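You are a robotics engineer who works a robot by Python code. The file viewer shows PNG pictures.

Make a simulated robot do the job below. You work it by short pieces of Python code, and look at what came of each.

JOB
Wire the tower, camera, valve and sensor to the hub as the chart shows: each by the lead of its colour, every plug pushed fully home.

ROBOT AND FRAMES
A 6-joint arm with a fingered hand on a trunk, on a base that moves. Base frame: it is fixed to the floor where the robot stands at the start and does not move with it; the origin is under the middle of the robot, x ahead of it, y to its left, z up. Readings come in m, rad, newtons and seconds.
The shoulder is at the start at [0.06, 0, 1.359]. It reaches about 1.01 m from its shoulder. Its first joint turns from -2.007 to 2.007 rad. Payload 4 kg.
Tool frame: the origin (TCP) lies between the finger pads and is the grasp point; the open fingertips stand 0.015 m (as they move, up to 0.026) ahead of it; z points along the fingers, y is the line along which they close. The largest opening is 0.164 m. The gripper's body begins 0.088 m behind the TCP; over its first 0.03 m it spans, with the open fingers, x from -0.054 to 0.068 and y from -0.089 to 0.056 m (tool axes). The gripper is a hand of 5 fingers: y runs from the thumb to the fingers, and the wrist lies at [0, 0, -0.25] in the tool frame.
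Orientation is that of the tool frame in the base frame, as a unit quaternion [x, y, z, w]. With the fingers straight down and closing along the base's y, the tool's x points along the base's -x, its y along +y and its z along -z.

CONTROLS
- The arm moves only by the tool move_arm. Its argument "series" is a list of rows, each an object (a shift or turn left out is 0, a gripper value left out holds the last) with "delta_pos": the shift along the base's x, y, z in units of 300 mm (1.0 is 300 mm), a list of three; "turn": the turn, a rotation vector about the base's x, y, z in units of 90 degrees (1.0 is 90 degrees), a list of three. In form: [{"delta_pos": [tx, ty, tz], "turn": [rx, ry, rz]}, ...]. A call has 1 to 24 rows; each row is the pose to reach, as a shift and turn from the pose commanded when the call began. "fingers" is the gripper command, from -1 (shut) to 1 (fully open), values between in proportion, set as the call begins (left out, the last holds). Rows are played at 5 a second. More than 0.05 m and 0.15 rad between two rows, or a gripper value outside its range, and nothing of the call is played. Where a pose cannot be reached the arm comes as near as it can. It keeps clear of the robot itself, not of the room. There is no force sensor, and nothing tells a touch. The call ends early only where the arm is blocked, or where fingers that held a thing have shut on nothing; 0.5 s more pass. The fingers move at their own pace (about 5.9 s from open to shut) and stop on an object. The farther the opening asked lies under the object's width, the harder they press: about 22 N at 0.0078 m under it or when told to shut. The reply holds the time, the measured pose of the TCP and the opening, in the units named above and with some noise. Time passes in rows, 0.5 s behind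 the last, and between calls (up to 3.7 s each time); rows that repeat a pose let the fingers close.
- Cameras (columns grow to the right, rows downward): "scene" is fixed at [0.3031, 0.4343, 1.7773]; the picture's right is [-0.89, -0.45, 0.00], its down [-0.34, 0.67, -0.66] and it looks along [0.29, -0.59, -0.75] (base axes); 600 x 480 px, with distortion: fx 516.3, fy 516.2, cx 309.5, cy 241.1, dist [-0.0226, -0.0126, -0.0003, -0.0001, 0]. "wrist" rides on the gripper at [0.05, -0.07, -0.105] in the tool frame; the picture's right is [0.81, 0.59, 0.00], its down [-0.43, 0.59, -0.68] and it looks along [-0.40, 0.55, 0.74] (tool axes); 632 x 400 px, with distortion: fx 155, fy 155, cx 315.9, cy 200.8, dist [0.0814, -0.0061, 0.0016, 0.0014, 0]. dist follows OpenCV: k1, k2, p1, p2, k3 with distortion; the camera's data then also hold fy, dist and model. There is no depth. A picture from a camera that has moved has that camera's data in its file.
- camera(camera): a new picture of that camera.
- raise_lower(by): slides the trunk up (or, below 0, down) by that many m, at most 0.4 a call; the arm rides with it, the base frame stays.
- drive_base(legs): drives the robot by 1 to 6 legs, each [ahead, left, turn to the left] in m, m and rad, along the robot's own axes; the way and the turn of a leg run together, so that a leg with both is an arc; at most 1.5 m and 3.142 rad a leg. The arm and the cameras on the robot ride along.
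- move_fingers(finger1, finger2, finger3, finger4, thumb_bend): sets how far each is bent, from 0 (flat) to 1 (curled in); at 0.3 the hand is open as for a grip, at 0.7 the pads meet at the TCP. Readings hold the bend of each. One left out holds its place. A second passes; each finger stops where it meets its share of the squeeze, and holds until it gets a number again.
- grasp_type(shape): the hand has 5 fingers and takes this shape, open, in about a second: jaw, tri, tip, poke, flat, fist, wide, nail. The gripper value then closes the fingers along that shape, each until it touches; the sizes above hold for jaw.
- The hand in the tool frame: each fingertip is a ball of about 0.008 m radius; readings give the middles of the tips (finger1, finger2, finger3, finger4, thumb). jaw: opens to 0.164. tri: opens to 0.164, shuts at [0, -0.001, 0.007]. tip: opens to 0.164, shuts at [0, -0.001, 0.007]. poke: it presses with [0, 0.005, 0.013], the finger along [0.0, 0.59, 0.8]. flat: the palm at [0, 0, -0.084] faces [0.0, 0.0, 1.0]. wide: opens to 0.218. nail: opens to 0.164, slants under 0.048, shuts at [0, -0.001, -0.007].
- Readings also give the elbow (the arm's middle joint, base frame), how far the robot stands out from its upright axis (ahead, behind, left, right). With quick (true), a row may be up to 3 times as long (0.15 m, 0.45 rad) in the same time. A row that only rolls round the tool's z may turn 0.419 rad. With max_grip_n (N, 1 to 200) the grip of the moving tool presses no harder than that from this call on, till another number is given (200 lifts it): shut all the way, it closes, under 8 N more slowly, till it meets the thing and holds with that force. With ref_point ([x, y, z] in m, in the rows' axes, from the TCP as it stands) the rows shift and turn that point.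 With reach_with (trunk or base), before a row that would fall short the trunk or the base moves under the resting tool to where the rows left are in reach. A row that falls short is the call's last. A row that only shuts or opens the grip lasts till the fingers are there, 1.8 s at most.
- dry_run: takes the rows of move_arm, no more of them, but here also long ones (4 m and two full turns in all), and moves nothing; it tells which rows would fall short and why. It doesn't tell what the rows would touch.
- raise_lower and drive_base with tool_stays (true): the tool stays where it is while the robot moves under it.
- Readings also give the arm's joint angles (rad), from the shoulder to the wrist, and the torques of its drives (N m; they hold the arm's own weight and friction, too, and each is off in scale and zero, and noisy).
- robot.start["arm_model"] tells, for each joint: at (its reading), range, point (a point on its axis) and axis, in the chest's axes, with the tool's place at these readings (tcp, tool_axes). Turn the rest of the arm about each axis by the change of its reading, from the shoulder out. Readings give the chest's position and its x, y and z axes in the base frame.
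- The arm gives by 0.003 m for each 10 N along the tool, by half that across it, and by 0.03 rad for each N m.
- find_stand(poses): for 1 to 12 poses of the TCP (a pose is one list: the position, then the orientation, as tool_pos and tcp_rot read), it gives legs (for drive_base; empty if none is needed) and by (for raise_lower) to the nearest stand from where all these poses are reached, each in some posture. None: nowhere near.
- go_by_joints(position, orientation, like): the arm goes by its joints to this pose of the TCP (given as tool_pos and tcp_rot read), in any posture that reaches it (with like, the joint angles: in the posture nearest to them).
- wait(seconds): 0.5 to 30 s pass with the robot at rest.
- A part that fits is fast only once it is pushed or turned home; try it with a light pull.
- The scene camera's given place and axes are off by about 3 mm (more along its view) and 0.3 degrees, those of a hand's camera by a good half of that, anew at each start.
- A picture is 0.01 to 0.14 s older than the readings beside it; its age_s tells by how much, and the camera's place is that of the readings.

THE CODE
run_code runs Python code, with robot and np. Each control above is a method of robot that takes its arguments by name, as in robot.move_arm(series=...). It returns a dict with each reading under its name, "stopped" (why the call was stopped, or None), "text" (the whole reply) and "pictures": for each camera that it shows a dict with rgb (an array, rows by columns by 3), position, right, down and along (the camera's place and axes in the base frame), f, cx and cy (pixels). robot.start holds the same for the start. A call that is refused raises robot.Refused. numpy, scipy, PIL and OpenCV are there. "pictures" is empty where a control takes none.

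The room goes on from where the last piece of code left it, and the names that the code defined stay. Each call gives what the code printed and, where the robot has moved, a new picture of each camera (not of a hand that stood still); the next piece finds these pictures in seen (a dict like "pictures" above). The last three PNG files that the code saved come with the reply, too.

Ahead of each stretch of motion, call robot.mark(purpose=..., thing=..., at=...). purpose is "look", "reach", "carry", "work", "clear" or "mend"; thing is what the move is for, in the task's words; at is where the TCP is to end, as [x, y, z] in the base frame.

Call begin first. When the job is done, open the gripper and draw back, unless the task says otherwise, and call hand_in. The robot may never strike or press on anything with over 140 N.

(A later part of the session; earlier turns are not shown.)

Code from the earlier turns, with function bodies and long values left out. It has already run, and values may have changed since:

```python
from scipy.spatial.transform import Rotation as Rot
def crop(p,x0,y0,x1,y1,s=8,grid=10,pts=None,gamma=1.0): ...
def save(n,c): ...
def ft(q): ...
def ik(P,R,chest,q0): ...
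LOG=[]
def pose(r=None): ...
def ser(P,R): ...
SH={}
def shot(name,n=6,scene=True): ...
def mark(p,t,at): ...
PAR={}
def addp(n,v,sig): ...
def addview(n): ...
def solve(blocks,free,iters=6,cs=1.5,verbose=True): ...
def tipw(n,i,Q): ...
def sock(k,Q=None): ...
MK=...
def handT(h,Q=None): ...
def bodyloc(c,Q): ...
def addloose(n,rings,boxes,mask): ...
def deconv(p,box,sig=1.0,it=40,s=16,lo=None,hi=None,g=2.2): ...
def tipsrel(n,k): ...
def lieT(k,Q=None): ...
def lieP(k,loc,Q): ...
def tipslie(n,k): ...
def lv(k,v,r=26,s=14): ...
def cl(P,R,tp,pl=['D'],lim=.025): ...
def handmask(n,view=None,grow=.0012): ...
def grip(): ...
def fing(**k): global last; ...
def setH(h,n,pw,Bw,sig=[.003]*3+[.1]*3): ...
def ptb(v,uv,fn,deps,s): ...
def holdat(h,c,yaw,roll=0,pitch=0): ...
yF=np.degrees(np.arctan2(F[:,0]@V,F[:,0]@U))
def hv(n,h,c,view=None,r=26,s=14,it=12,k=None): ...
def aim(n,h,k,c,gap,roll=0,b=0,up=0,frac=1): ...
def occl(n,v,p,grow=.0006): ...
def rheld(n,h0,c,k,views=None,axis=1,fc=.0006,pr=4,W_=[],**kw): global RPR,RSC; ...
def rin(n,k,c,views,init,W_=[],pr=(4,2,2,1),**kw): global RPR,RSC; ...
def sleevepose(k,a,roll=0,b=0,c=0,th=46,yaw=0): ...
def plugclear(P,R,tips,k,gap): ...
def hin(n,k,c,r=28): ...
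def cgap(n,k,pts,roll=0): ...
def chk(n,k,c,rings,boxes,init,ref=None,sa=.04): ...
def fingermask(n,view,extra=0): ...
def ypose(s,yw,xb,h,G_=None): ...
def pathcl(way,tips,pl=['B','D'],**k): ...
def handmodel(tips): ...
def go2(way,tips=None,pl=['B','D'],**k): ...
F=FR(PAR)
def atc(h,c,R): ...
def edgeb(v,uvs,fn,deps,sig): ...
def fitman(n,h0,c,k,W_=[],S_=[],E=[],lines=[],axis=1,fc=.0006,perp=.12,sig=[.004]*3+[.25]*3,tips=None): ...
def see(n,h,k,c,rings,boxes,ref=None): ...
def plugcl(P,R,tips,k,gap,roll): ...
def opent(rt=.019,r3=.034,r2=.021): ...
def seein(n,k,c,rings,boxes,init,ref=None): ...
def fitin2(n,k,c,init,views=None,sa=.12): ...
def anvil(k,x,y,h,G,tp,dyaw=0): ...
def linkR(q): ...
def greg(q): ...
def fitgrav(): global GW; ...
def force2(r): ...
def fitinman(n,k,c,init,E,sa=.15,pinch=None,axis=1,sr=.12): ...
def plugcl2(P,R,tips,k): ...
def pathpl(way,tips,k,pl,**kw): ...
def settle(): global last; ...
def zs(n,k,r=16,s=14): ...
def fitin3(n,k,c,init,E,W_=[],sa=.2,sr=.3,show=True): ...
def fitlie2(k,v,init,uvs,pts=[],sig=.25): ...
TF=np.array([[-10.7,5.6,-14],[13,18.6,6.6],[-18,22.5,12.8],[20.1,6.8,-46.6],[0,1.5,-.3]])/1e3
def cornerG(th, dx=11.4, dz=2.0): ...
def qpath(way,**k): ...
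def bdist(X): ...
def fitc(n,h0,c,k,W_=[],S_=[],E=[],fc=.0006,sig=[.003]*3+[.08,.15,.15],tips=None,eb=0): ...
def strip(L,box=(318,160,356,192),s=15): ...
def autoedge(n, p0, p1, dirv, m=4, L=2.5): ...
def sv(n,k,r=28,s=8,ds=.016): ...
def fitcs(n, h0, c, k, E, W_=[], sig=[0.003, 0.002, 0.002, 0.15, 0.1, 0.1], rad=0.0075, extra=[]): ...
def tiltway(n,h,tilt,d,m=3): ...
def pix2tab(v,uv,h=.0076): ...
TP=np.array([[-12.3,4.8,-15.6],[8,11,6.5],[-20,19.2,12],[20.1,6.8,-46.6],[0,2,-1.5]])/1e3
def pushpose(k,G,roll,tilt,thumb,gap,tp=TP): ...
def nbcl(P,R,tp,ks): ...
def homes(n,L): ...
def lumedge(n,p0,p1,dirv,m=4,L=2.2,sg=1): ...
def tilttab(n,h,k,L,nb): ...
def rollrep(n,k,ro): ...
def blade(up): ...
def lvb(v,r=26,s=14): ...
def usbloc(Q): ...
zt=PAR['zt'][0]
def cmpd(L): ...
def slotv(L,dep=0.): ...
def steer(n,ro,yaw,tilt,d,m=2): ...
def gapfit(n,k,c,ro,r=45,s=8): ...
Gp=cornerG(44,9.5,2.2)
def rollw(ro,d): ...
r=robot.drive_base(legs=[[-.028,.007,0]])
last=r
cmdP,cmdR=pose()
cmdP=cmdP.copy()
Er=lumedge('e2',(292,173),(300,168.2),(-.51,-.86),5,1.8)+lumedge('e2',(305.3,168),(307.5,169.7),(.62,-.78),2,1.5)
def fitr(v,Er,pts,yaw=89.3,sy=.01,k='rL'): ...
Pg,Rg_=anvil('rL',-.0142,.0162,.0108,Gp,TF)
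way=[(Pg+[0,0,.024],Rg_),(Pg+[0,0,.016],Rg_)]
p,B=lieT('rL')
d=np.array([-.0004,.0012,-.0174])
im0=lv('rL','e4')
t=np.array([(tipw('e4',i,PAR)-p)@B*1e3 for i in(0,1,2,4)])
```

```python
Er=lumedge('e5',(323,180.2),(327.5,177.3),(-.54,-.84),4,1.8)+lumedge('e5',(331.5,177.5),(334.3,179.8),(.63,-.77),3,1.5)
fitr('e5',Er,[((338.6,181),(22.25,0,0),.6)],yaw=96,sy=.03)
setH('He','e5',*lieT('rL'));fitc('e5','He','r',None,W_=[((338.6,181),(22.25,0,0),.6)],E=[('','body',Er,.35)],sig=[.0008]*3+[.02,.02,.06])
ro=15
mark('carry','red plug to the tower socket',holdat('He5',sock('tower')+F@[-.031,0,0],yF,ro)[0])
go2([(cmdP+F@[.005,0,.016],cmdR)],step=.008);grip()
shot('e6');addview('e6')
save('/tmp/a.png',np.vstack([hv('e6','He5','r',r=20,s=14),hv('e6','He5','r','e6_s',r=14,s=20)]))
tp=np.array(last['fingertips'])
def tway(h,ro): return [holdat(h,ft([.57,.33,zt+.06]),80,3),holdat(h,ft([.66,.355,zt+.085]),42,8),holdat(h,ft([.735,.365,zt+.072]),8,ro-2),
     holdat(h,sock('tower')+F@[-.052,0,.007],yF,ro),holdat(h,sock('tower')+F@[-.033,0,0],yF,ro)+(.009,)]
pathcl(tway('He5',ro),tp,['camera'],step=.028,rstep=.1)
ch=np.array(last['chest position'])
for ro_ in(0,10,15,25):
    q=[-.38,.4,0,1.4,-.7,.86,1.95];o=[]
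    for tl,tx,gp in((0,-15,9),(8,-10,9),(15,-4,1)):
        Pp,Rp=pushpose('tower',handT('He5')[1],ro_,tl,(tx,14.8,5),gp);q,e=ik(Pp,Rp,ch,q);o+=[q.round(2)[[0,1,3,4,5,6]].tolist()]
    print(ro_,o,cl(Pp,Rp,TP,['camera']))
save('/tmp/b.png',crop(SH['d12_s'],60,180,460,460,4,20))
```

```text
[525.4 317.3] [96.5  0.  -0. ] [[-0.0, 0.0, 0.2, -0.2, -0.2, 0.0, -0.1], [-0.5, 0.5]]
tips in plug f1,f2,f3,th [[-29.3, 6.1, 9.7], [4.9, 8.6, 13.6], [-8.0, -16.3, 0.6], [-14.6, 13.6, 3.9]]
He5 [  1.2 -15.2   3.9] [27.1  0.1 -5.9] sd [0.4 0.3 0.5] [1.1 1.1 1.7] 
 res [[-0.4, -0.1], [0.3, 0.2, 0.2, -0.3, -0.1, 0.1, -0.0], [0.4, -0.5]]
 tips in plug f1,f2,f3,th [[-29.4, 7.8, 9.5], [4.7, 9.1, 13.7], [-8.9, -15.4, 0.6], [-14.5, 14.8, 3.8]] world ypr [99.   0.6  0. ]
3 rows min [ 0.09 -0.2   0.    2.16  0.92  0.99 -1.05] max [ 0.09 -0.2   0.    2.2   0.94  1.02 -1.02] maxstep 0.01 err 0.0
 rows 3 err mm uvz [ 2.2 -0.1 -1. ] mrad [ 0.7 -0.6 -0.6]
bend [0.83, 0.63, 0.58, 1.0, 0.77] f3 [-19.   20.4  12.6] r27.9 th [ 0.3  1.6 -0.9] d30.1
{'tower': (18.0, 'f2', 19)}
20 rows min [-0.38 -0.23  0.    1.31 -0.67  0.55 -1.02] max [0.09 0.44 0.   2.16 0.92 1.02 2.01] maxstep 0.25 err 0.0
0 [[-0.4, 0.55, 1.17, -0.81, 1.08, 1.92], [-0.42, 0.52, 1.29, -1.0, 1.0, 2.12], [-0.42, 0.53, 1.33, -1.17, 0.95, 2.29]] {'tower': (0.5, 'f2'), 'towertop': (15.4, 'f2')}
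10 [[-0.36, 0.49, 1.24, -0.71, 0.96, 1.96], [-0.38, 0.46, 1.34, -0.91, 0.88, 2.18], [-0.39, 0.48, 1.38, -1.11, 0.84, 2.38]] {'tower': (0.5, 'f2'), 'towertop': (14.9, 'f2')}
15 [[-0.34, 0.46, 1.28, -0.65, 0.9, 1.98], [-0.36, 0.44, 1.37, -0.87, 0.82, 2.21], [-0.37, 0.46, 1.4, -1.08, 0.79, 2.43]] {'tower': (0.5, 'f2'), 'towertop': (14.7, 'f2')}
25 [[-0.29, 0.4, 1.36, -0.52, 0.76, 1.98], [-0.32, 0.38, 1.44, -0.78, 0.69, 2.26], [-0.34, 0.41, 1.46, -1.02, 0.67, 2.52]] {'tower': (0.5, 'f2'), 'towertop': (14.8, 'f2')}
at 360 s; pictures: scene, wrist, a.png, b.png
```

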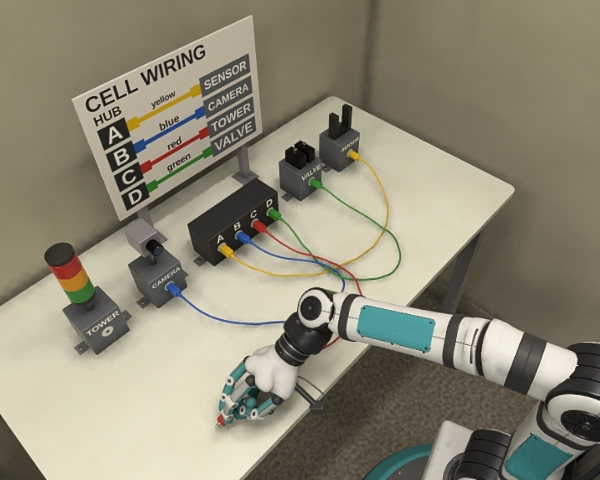

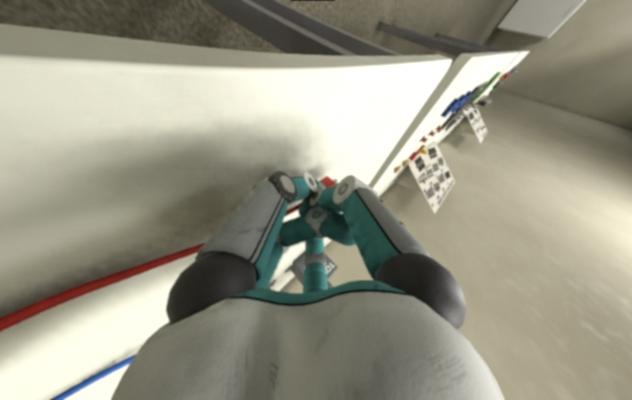

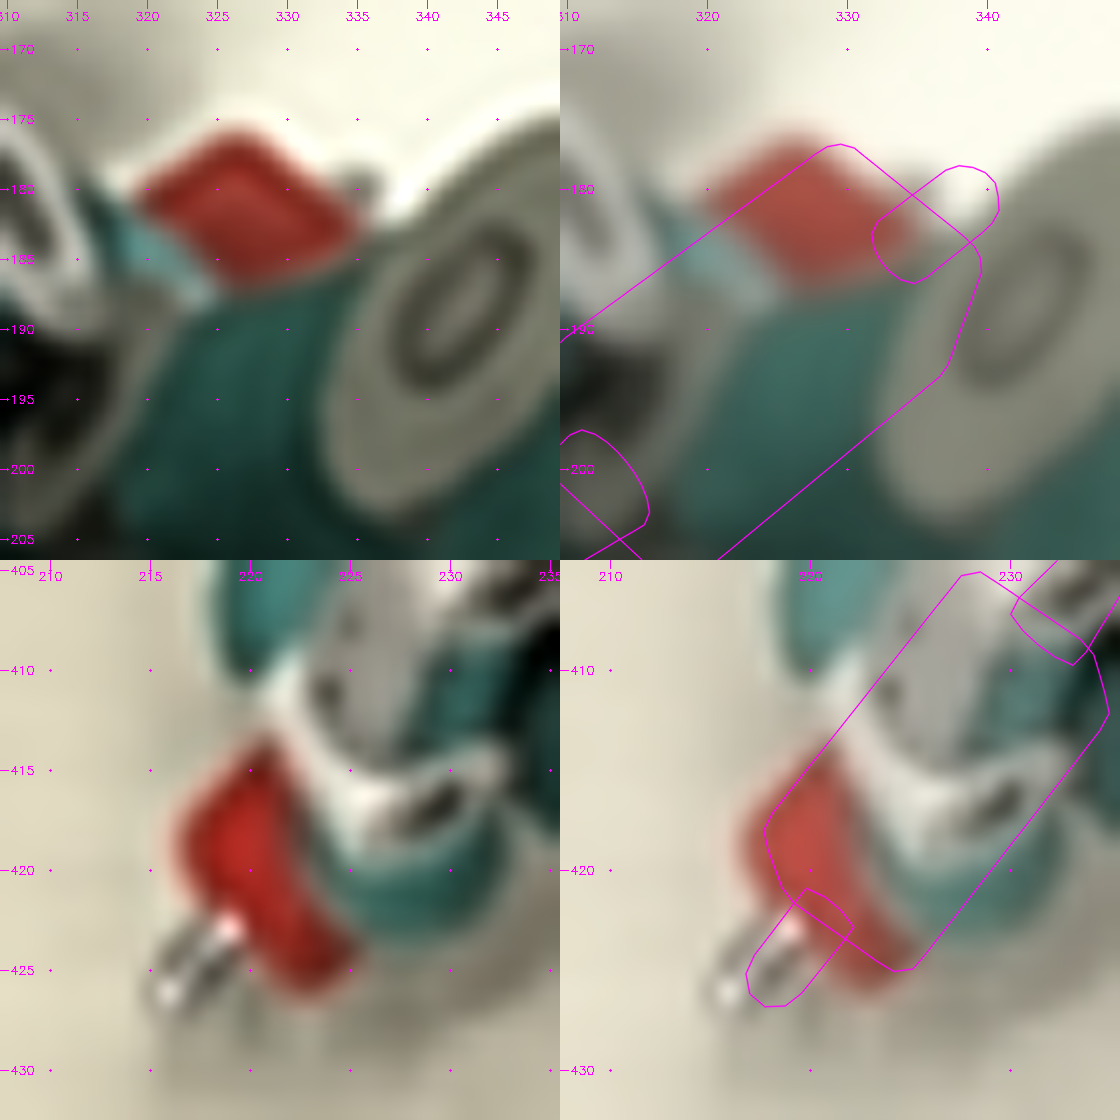

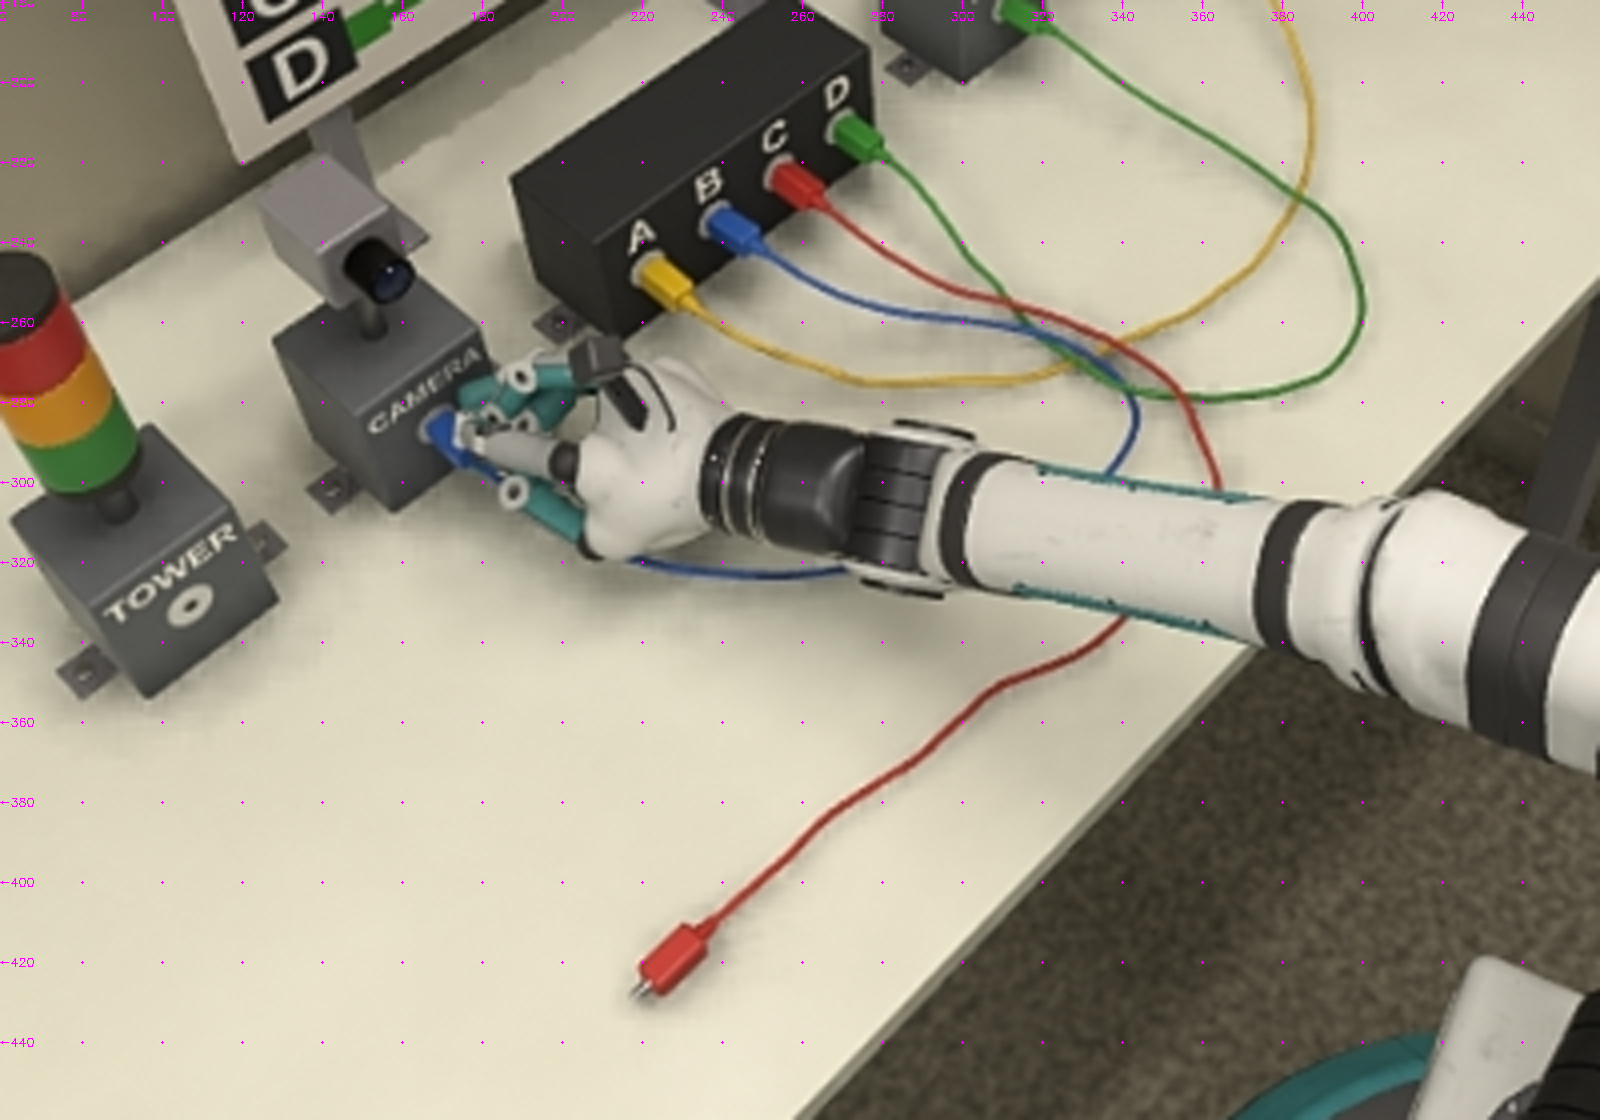

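```python
Er=lumedge('e6',(320.7,178.4),(324.3,176),(-.56,-.83),4,1.8)+lumedge('e6',(328.7,176.5),(331,178.4),(.63,-.77),3,1.5)
fitc('e6','He5','r',None,W_=[((334.8,180.1),(22.25,0,0),.5)],E=[('','body',Er,.35)],sig=[.001]*3+[.05,.1,.05])
a_,B_=handT('He6');tt=(tp[[2,4]]-a_)@B_*1e3
assert tt[1,2]<8 and tt[0,2]<6
go2(tway('He6',ro),tp,['camera'],step=.026,rstep=.085);grip()
see('e7','He6','tower','r',['tower'],['tower','camera']);print(force2(last))
```

```text
He6 [  0.2 -14.2   2.3] [27.   4.9 -5.6] sd [0.5 0.4 0.6] [2.5 2.3 1.6] 
 res [[0.1, -0.3], [0.9, 0.3, 0.1, -0.5, 0.1, -0.1, -0.3], [-0.7, -0.7]]
 tips in plug f1,f2,f3,th [[-29.8, 7.0, 8.5], [5.2, 9.3, 15.4], [-9.0, -14.7, -2.2], [-13.2, 14.7, 3.2]] world ypr [97.1  4.9 -0.2]
{}
23 rows min [-0.39 -0.23  0.    1.4  -0.79  0.44 -1.02] max [0.09 0.4  0.   2.16 0.94 1.02 2.12] maxstep 0.26 err 0.0
23 rows min [-0.39 -0.23  0.    1.4  -0.79  0.44 -1.02] max [0.09 0.4  0.   2.16 0.94 1.02 2.12] maxstep 0.26 err 0.0
 rows 23 err mm uvz [-0.1 -0.1 -0.9] mrad [-2.  -2.6 -0.1]
bend [0.83, 0.63, 0.58, 1.0, 0.77] f3 [-19.   20.4  12.6] r27.9 th [ 0.3  1.6 -0.9] d30.1
tip - socket (in, left, up) mm [-8.02 -0.7  -0.24] yaw,pitch,roll [ 0.  -0.1 14.8] T [-0.2 -0.6  0.6  0.2 -0.6 -0.8]
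[ 0.2  0.  -0.6]
at 366 s; pictures: scene, wrist, a.png, b.png
```

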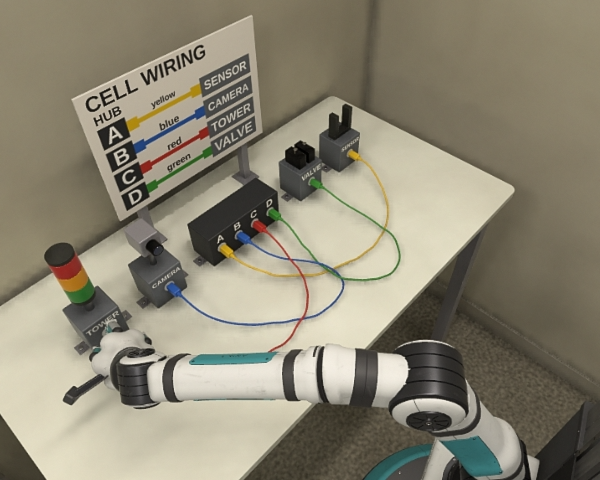

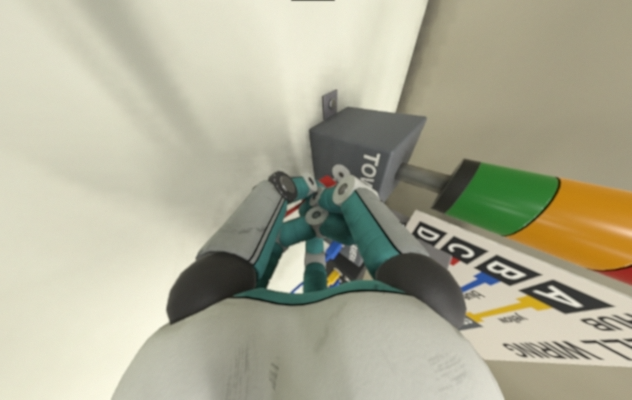

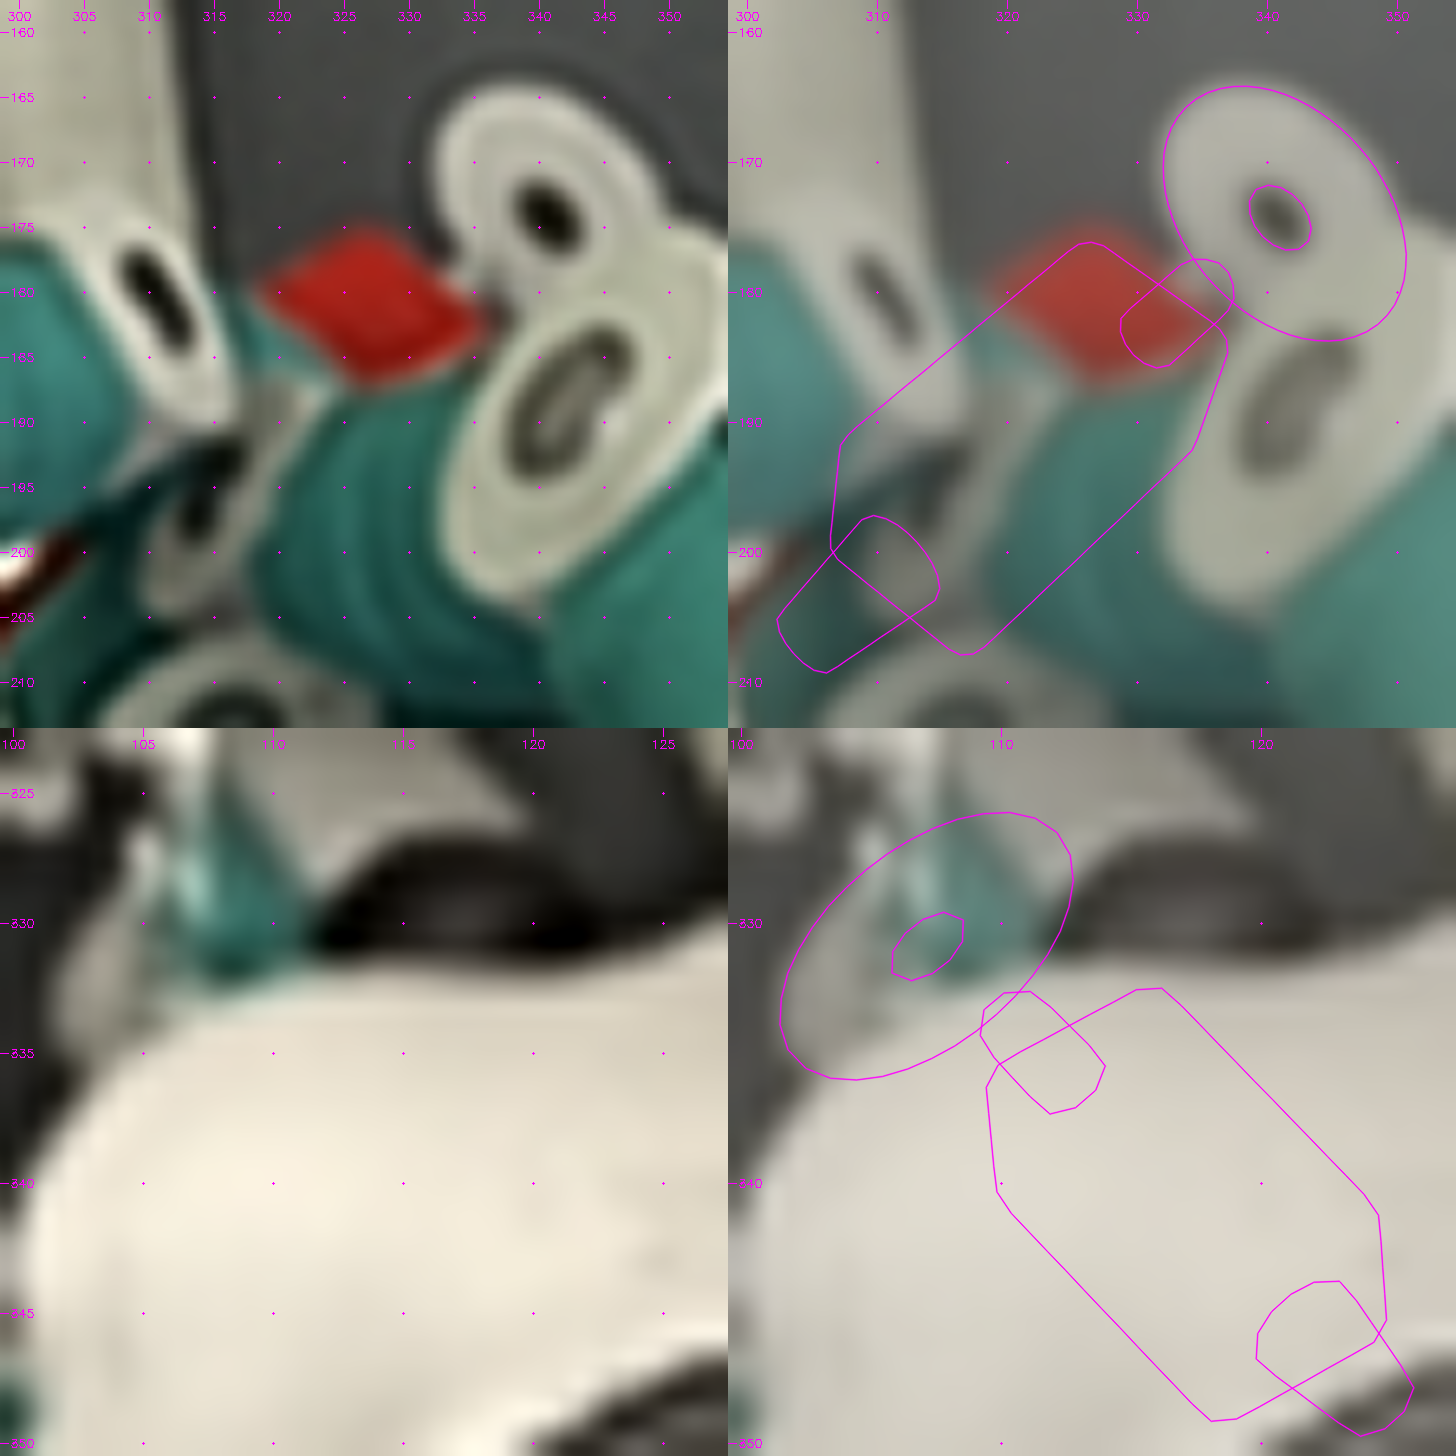

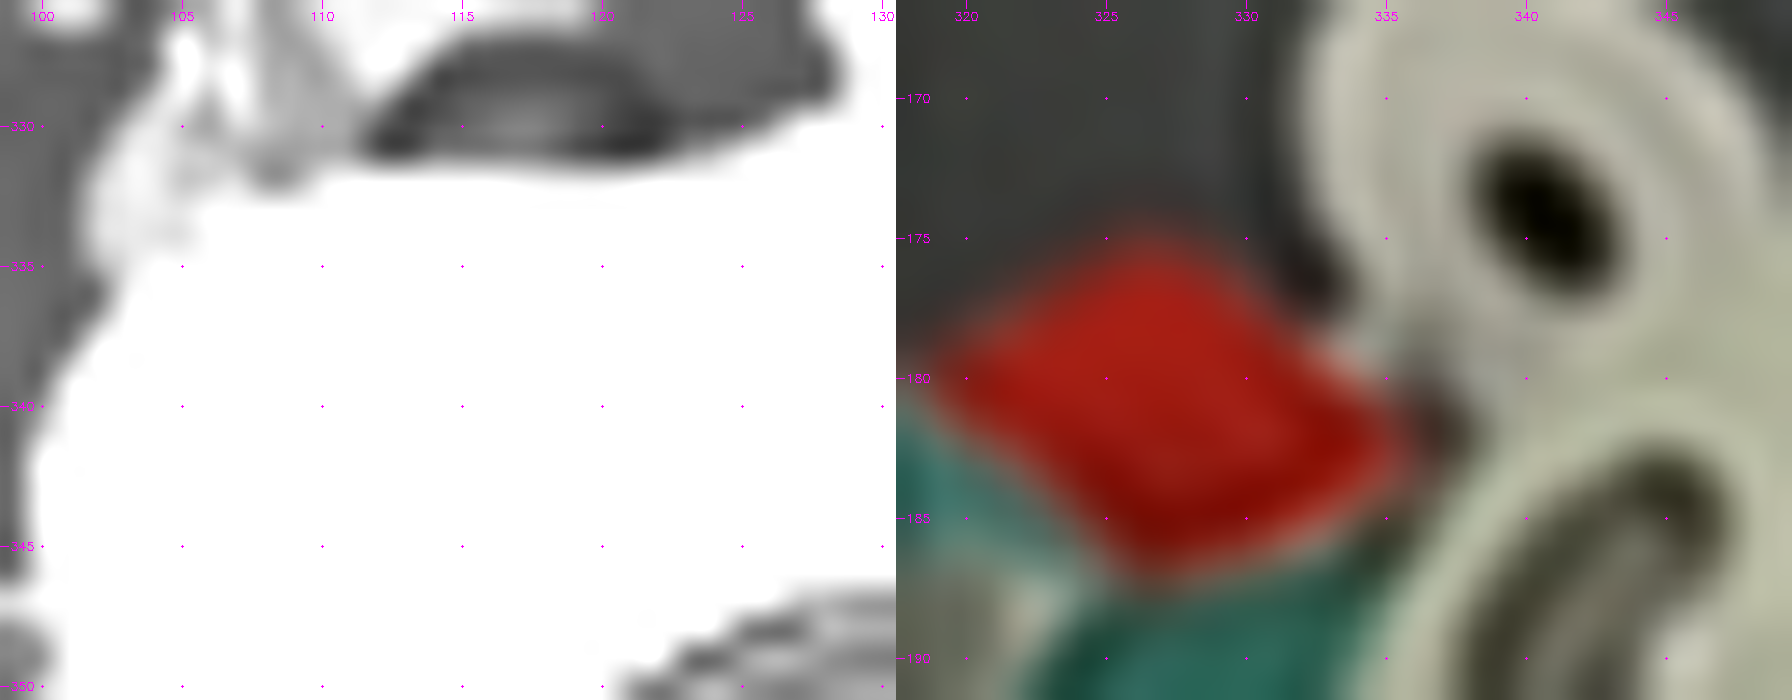

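```python
shot('e7',n=14,scene=False);addloose('e7',['tower'],['tower','camera'],handmask('e7')|MK['g39'])
save('/tmp/b.png',np.hstack([crop(SH[n],278,165,345,225,9,5,gamma=.65) for n in('e5','e6','e7')]))
E7=autoedge('e7',(320.7,178.2),(323.7,175.8),(-.62,-.78),3)+autoedge('e7',(328.8,176),(333.5,179.7),(.6,-.8),3)
Eb7=lumedge('e7',(301.3,200.3),(299,203.3),(-.8,-.6),3,2.);Eb6=lumedge('e6',(301.3,200.3),(299,203.3),(-.8,-.6),3,2.)
print(np.array(E7).tolist(),np.array(Eb7).tolist(),np.array(Eb6).tolist())
print(np.array(autoedge('e6',(320.7,178.2),(323.7,175.8),(-.62,-.78),3)+autoedge('e6',(328.8,176),(333.5,179.7),(.6,-.8),3)).tolist())
save('/tmp/c.png',np.hstack([crop(SH[n],278,165,345,225,9,5,gamma=.65) for n in('a19','c4','c5')]))
```

```text
[[320.74, 178.25], [322.39, 177.24], [324.04, 176.23], [328.74, 176.08], [331.08, 177.95], [333.26, 180.02]] [[301.64, 200.55], [300.35, 201.95], [298.73, 203.1]] [[302.18, 200.96], [300.76, 202.26], [299.06, 203.34]]
[[321.36, 179.03], [322.98, 177.98], [324.55, 176.87], [328.14, 176.88], [330.52, 178.69], [332.89, 180.51]]
at 366 s; pictures: b.png, c.png
```

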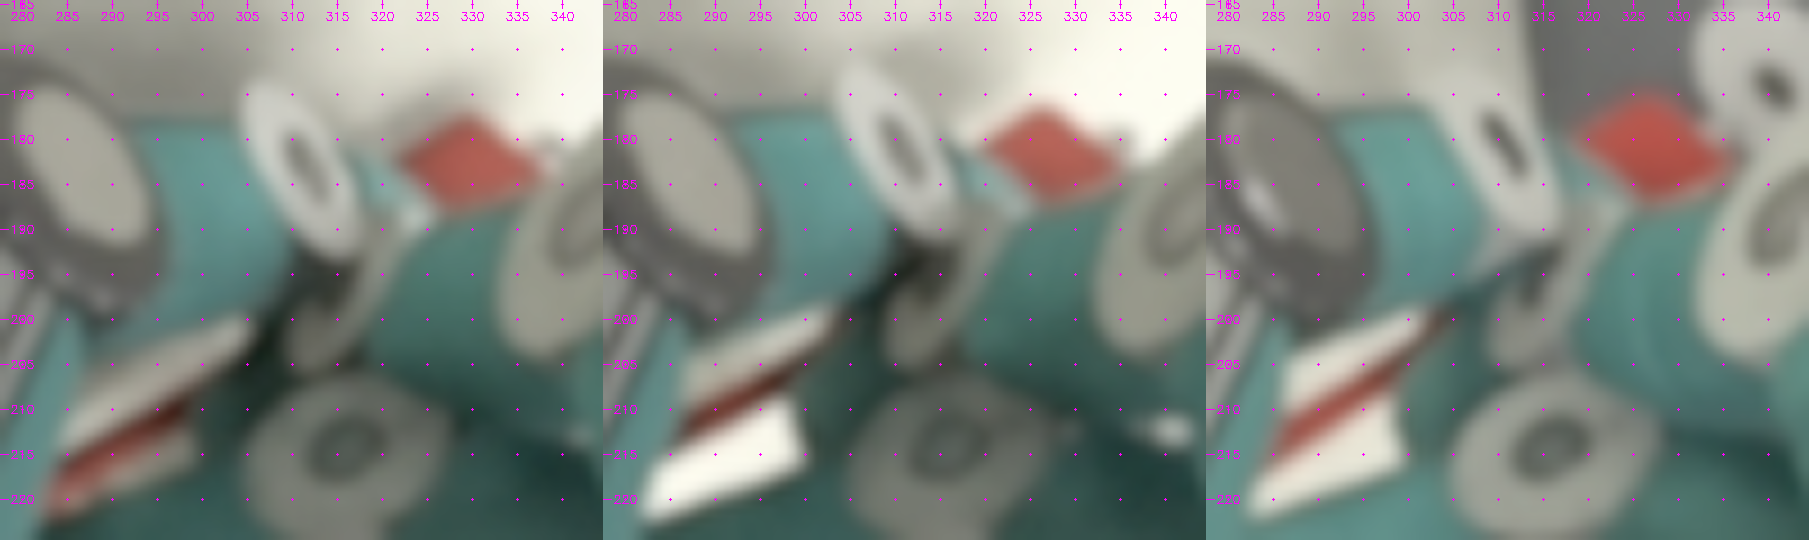

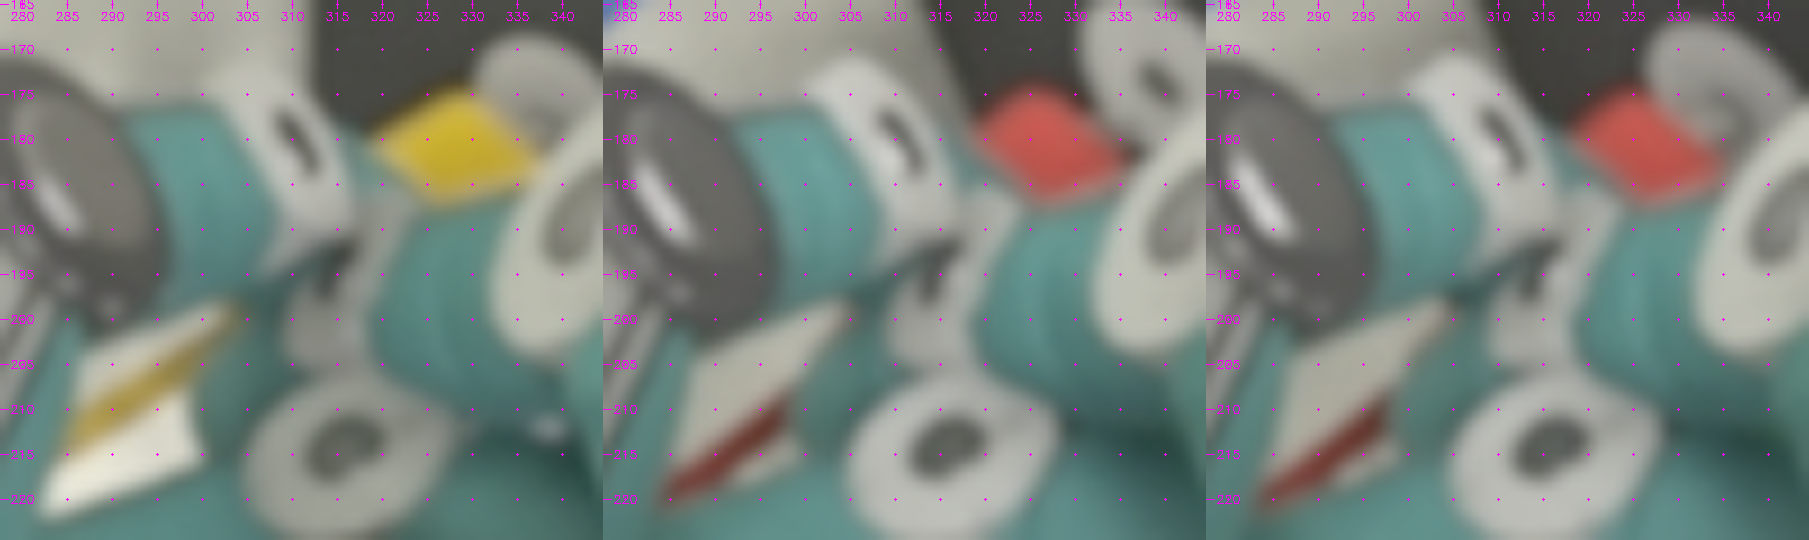

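```python
E6=[tuple(x) for x in (np.array(Er[:4]+Er[4:])*1.).tolist()]
fitc('e6','He5','r',None,W_=[((334.8,180.1),(22.25,0,0),.5)],E=[('','body',Er,.35),('','boot',Eb6[:2],.5)],sig=[.002]*3+[.05,.07,.05])
e=fitc('e7','He6','r','tower',W_=[((335.2,179.6),(22.25,0,0),.7)],E=[('','body',E7,.4),('','boot',Eb7[:2],.5)],sig=[.001]*3+[.05,.03,.03])
save('/tmp/a.png',np.vstack([hv('e7','He7','r',r=30,s=13,k='tower'),hv('e6','He6','r','e6_s',r=15,s=26)]))
for n in('a17','a19','c4','c5','d4','d6','e7'): print(n,(PAR['H'+n][:3]*1e3).round(1),np.degrees(PAR['H'+n][3:]).round(1))
tipsrel('e7','tower');print(np.array(last['fingertips'])*1e3)
```

```text
He6 [ -0.3 -13.6   1.5] [28.5  0.7 -7.1] sd [0.6 0.4 0.5] [2.6 1.8 1.5] 
 res [[0.9, 0.6], [0.0, -0.2, -0.2, -0.4, -0.1, -0.0, 0.2], [0.2, 0.3], [-0.6, -0.5]]
 tips in plug f1,f2,f3,th [[-28.5, 7.5, 11.4], [7.1, 9.6, 15.6], [-8.7, -14.7, -0.2], [-12.2, 14.8, 4.7]] world ypr [97.7  0.5  1.5]
He7 [  0.5 -13.1   0.9] [29.   0.5 -6.5] sd [0.4 0.3 0.4] [2.5 1.2 1.1] 
 res [[0.1, -0.5], [0.5, 0.2, -0.1, 0.2, 0.4, -0.0], [0.1, -0.1], [-0.3, -0.7]]
 tips in plug f1,f2,f3,th [[-29.2, 7.6, 12.1], [6.4, 9.3, 16.3], [-9.6, -14.9, 0.7], [-12.9, 14.7, 5.4]] world ypr [ 0.  -4.6 16.9]
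tip - socket (in, left, up) mm [-7.74  0.18  0.23] yaw,pitch,roll [ 0.  -4.6 16.9] T [-0.2 -0.6  0.6  0.2 -0.7 -0.8]
a17 [  4.2 -14.4   1.2] [ 28.8   0.5 -10.1]
a19 [  2.9 -14.1   0.5] [ 28.5  -1.1 -10.6]
c4 [ -0.3 -13.1   1.6] [25.4  1.1 -0.2]
c5 [ -1.1 -12.5   1.7] [25.7 -0.3 -0.5]
d4 [  2.2 -15.    1.1] [ 27.7   2.9 -10.8]
d6 [  2.6 -13.7  -0.5] [28.3  5.  -8.7]
e7 [  0.5 -13.1   0.9] [29.   0.5 -6.5]
e7 tips rel. socket f1,f2,f3,th [[-62.9, 3.9, 9.6], [-27.8, 4.3, 17.0], [-42.0, -14.4, -6.2], [-46.2, 12.6, 6.5]] mid [-44.1  -0.9   0.2]
[[-12.1   5.5 -14.8]
 [ 13.4  18.6   6.7]
 [-19.   20.4  12.6]
 [ 20.5   6.6 -46.9]
 [  0.3   1.6  -0.9]]
at 366 s; pictures: a.png
```

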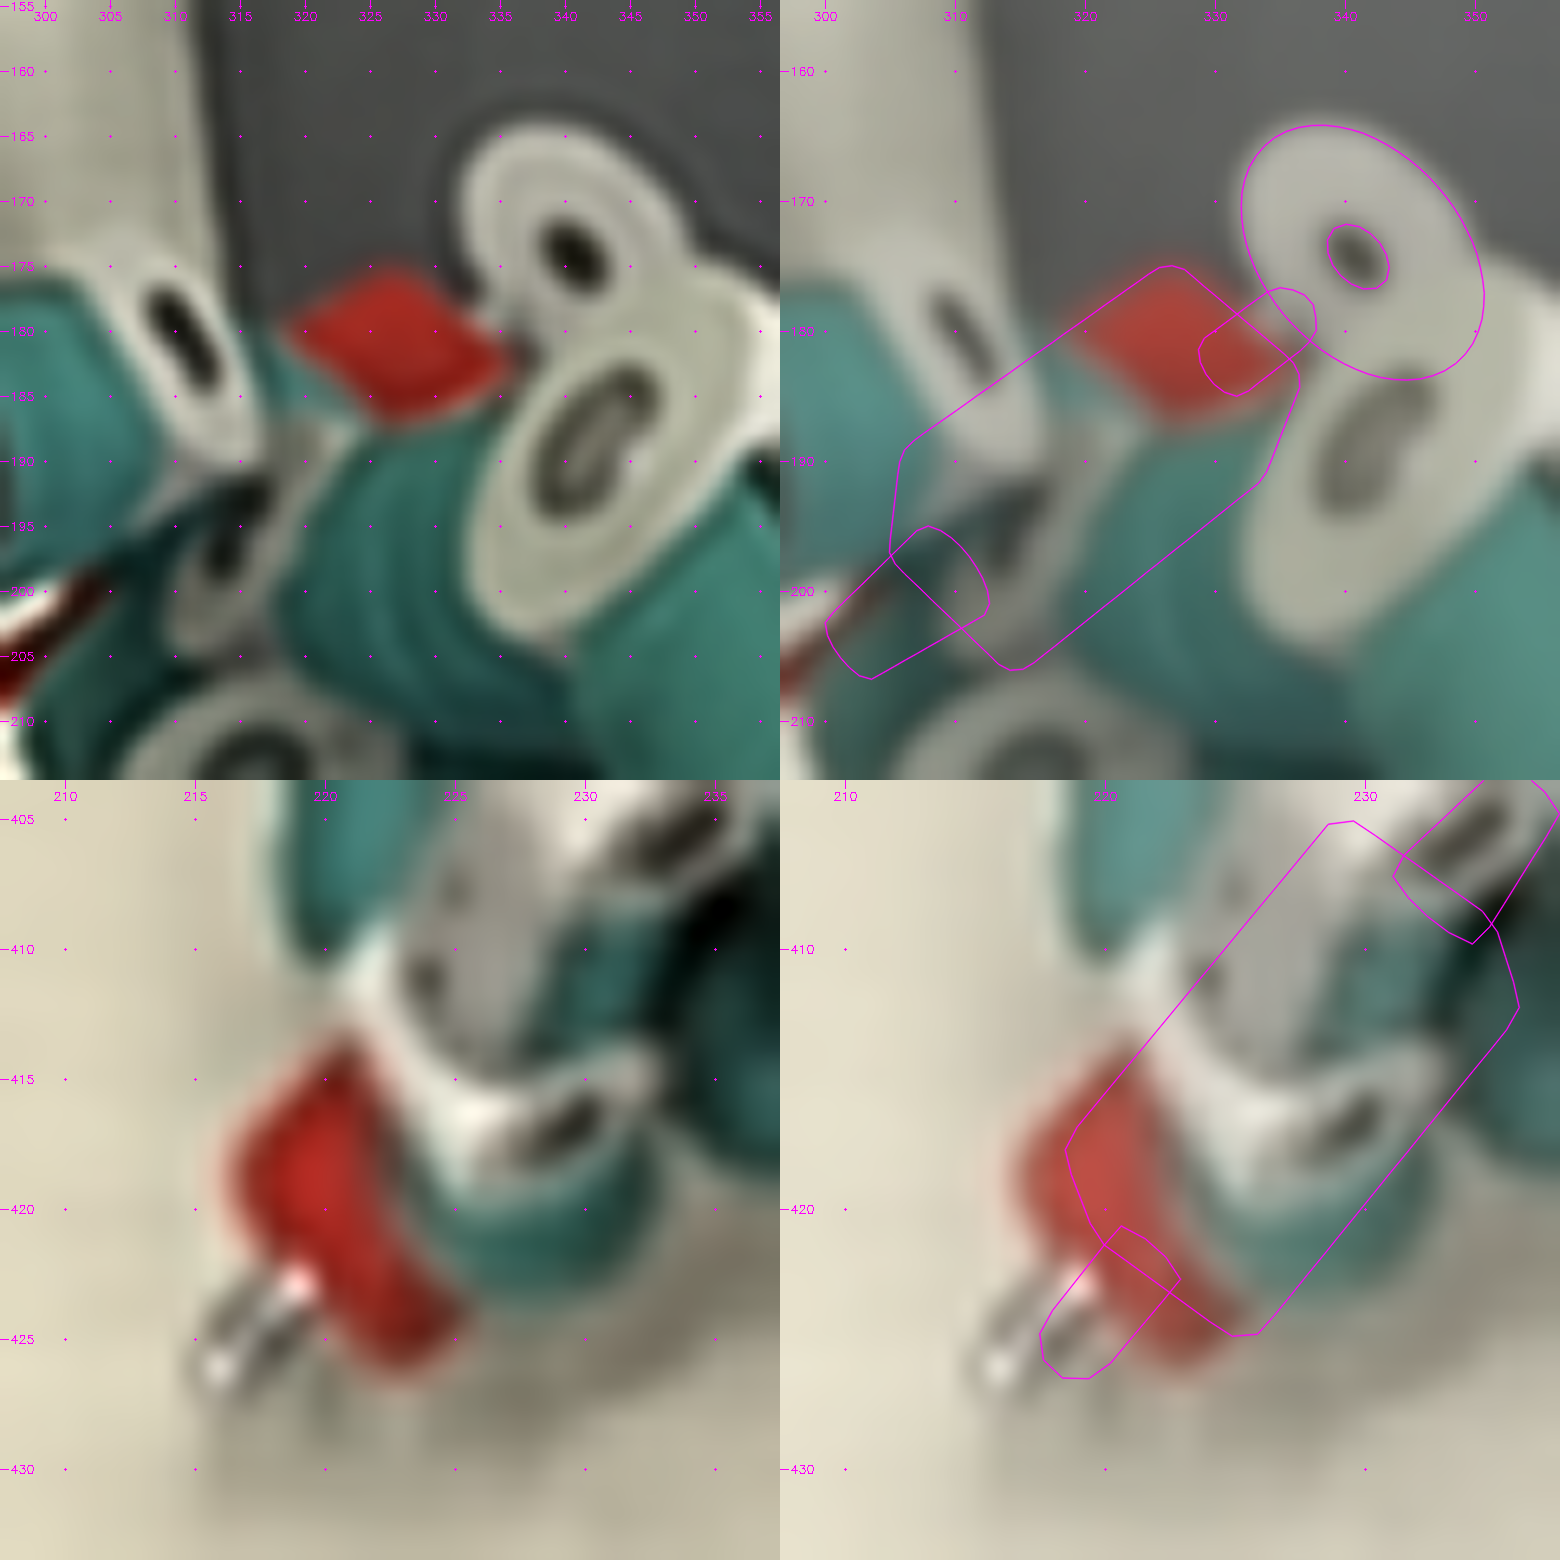

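```python
ro=17;KK='tower'
Pd,Rd=aim('e7','He7','tower','r',.002,ro)
mark('work','push red plug into the tower socket',Pd+F@[.022,0,0])
go2([(Pd,Rd),(Pd+F@[.004,0,0],Rd,.002)],tp,['camera'],step=.0025,rstep=.03);grip()
see('e8','He7','tower','r',['tower'],['tower','camera'],'e7');rollrep('e8','tower',ro)
save('/tmp/a.png',hv('e8','He7','r',r=30,s=13,k='tower'));save('/tmp/b.png',np.hstack([deconv(SH[n],(315,162,347,192),s=19,it=25,hi=220) for n in('a19','c5','e8')]))
```

```text
{'tower': (7.1, 'f2', 4), 'towertop': (16.1, 'f2', 4)}
5 rows min [-0.36  0.39  0.    1.29 -0.79  0.81  1.96] max [-0.33  0.45  0.    1.41 -0.64  0.88  2.11] maxstep 0.06 err 0.0
5 rows min [-0.36  0.39  0.    1.29 -0.79  0.81  1.96] max [-0.33  0.45  0.    1.41 -0.64  0.88  2.11] maxstep 0.06 err 0.0
 rows 5 err mm uvz [-1.8  1.2  0.1] mrad [-0.6  2.6  0.2]
bend [0.84, 0.63, 0.58, 1.0, 0.75] f3 [-19.   20.4  12.6] r27.9 th [ 0.3  1.6 -0.9] d30.1
force [ 1.3 -0.   1. ]
tip - socket (in, left, up) mm [ 0.82  1.16 -0.06] yaw,pitch,roll [-0.   0.3 17.2] T [ 0.4 -0.9 -0.2  0.2 -0.1 -0.6]
e8 force [ 2.3  0.2 -0.6] f1,f2,f3,th in roll frame [[-52.7, 8.0, 12.5], [-17.7, 10.4, 16.1], [-33.8, -13.8, 0.5], [-37.0, 15.8, 5.2]]
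at 367 s; pictures: scene, wrist, a.png, b.png
```

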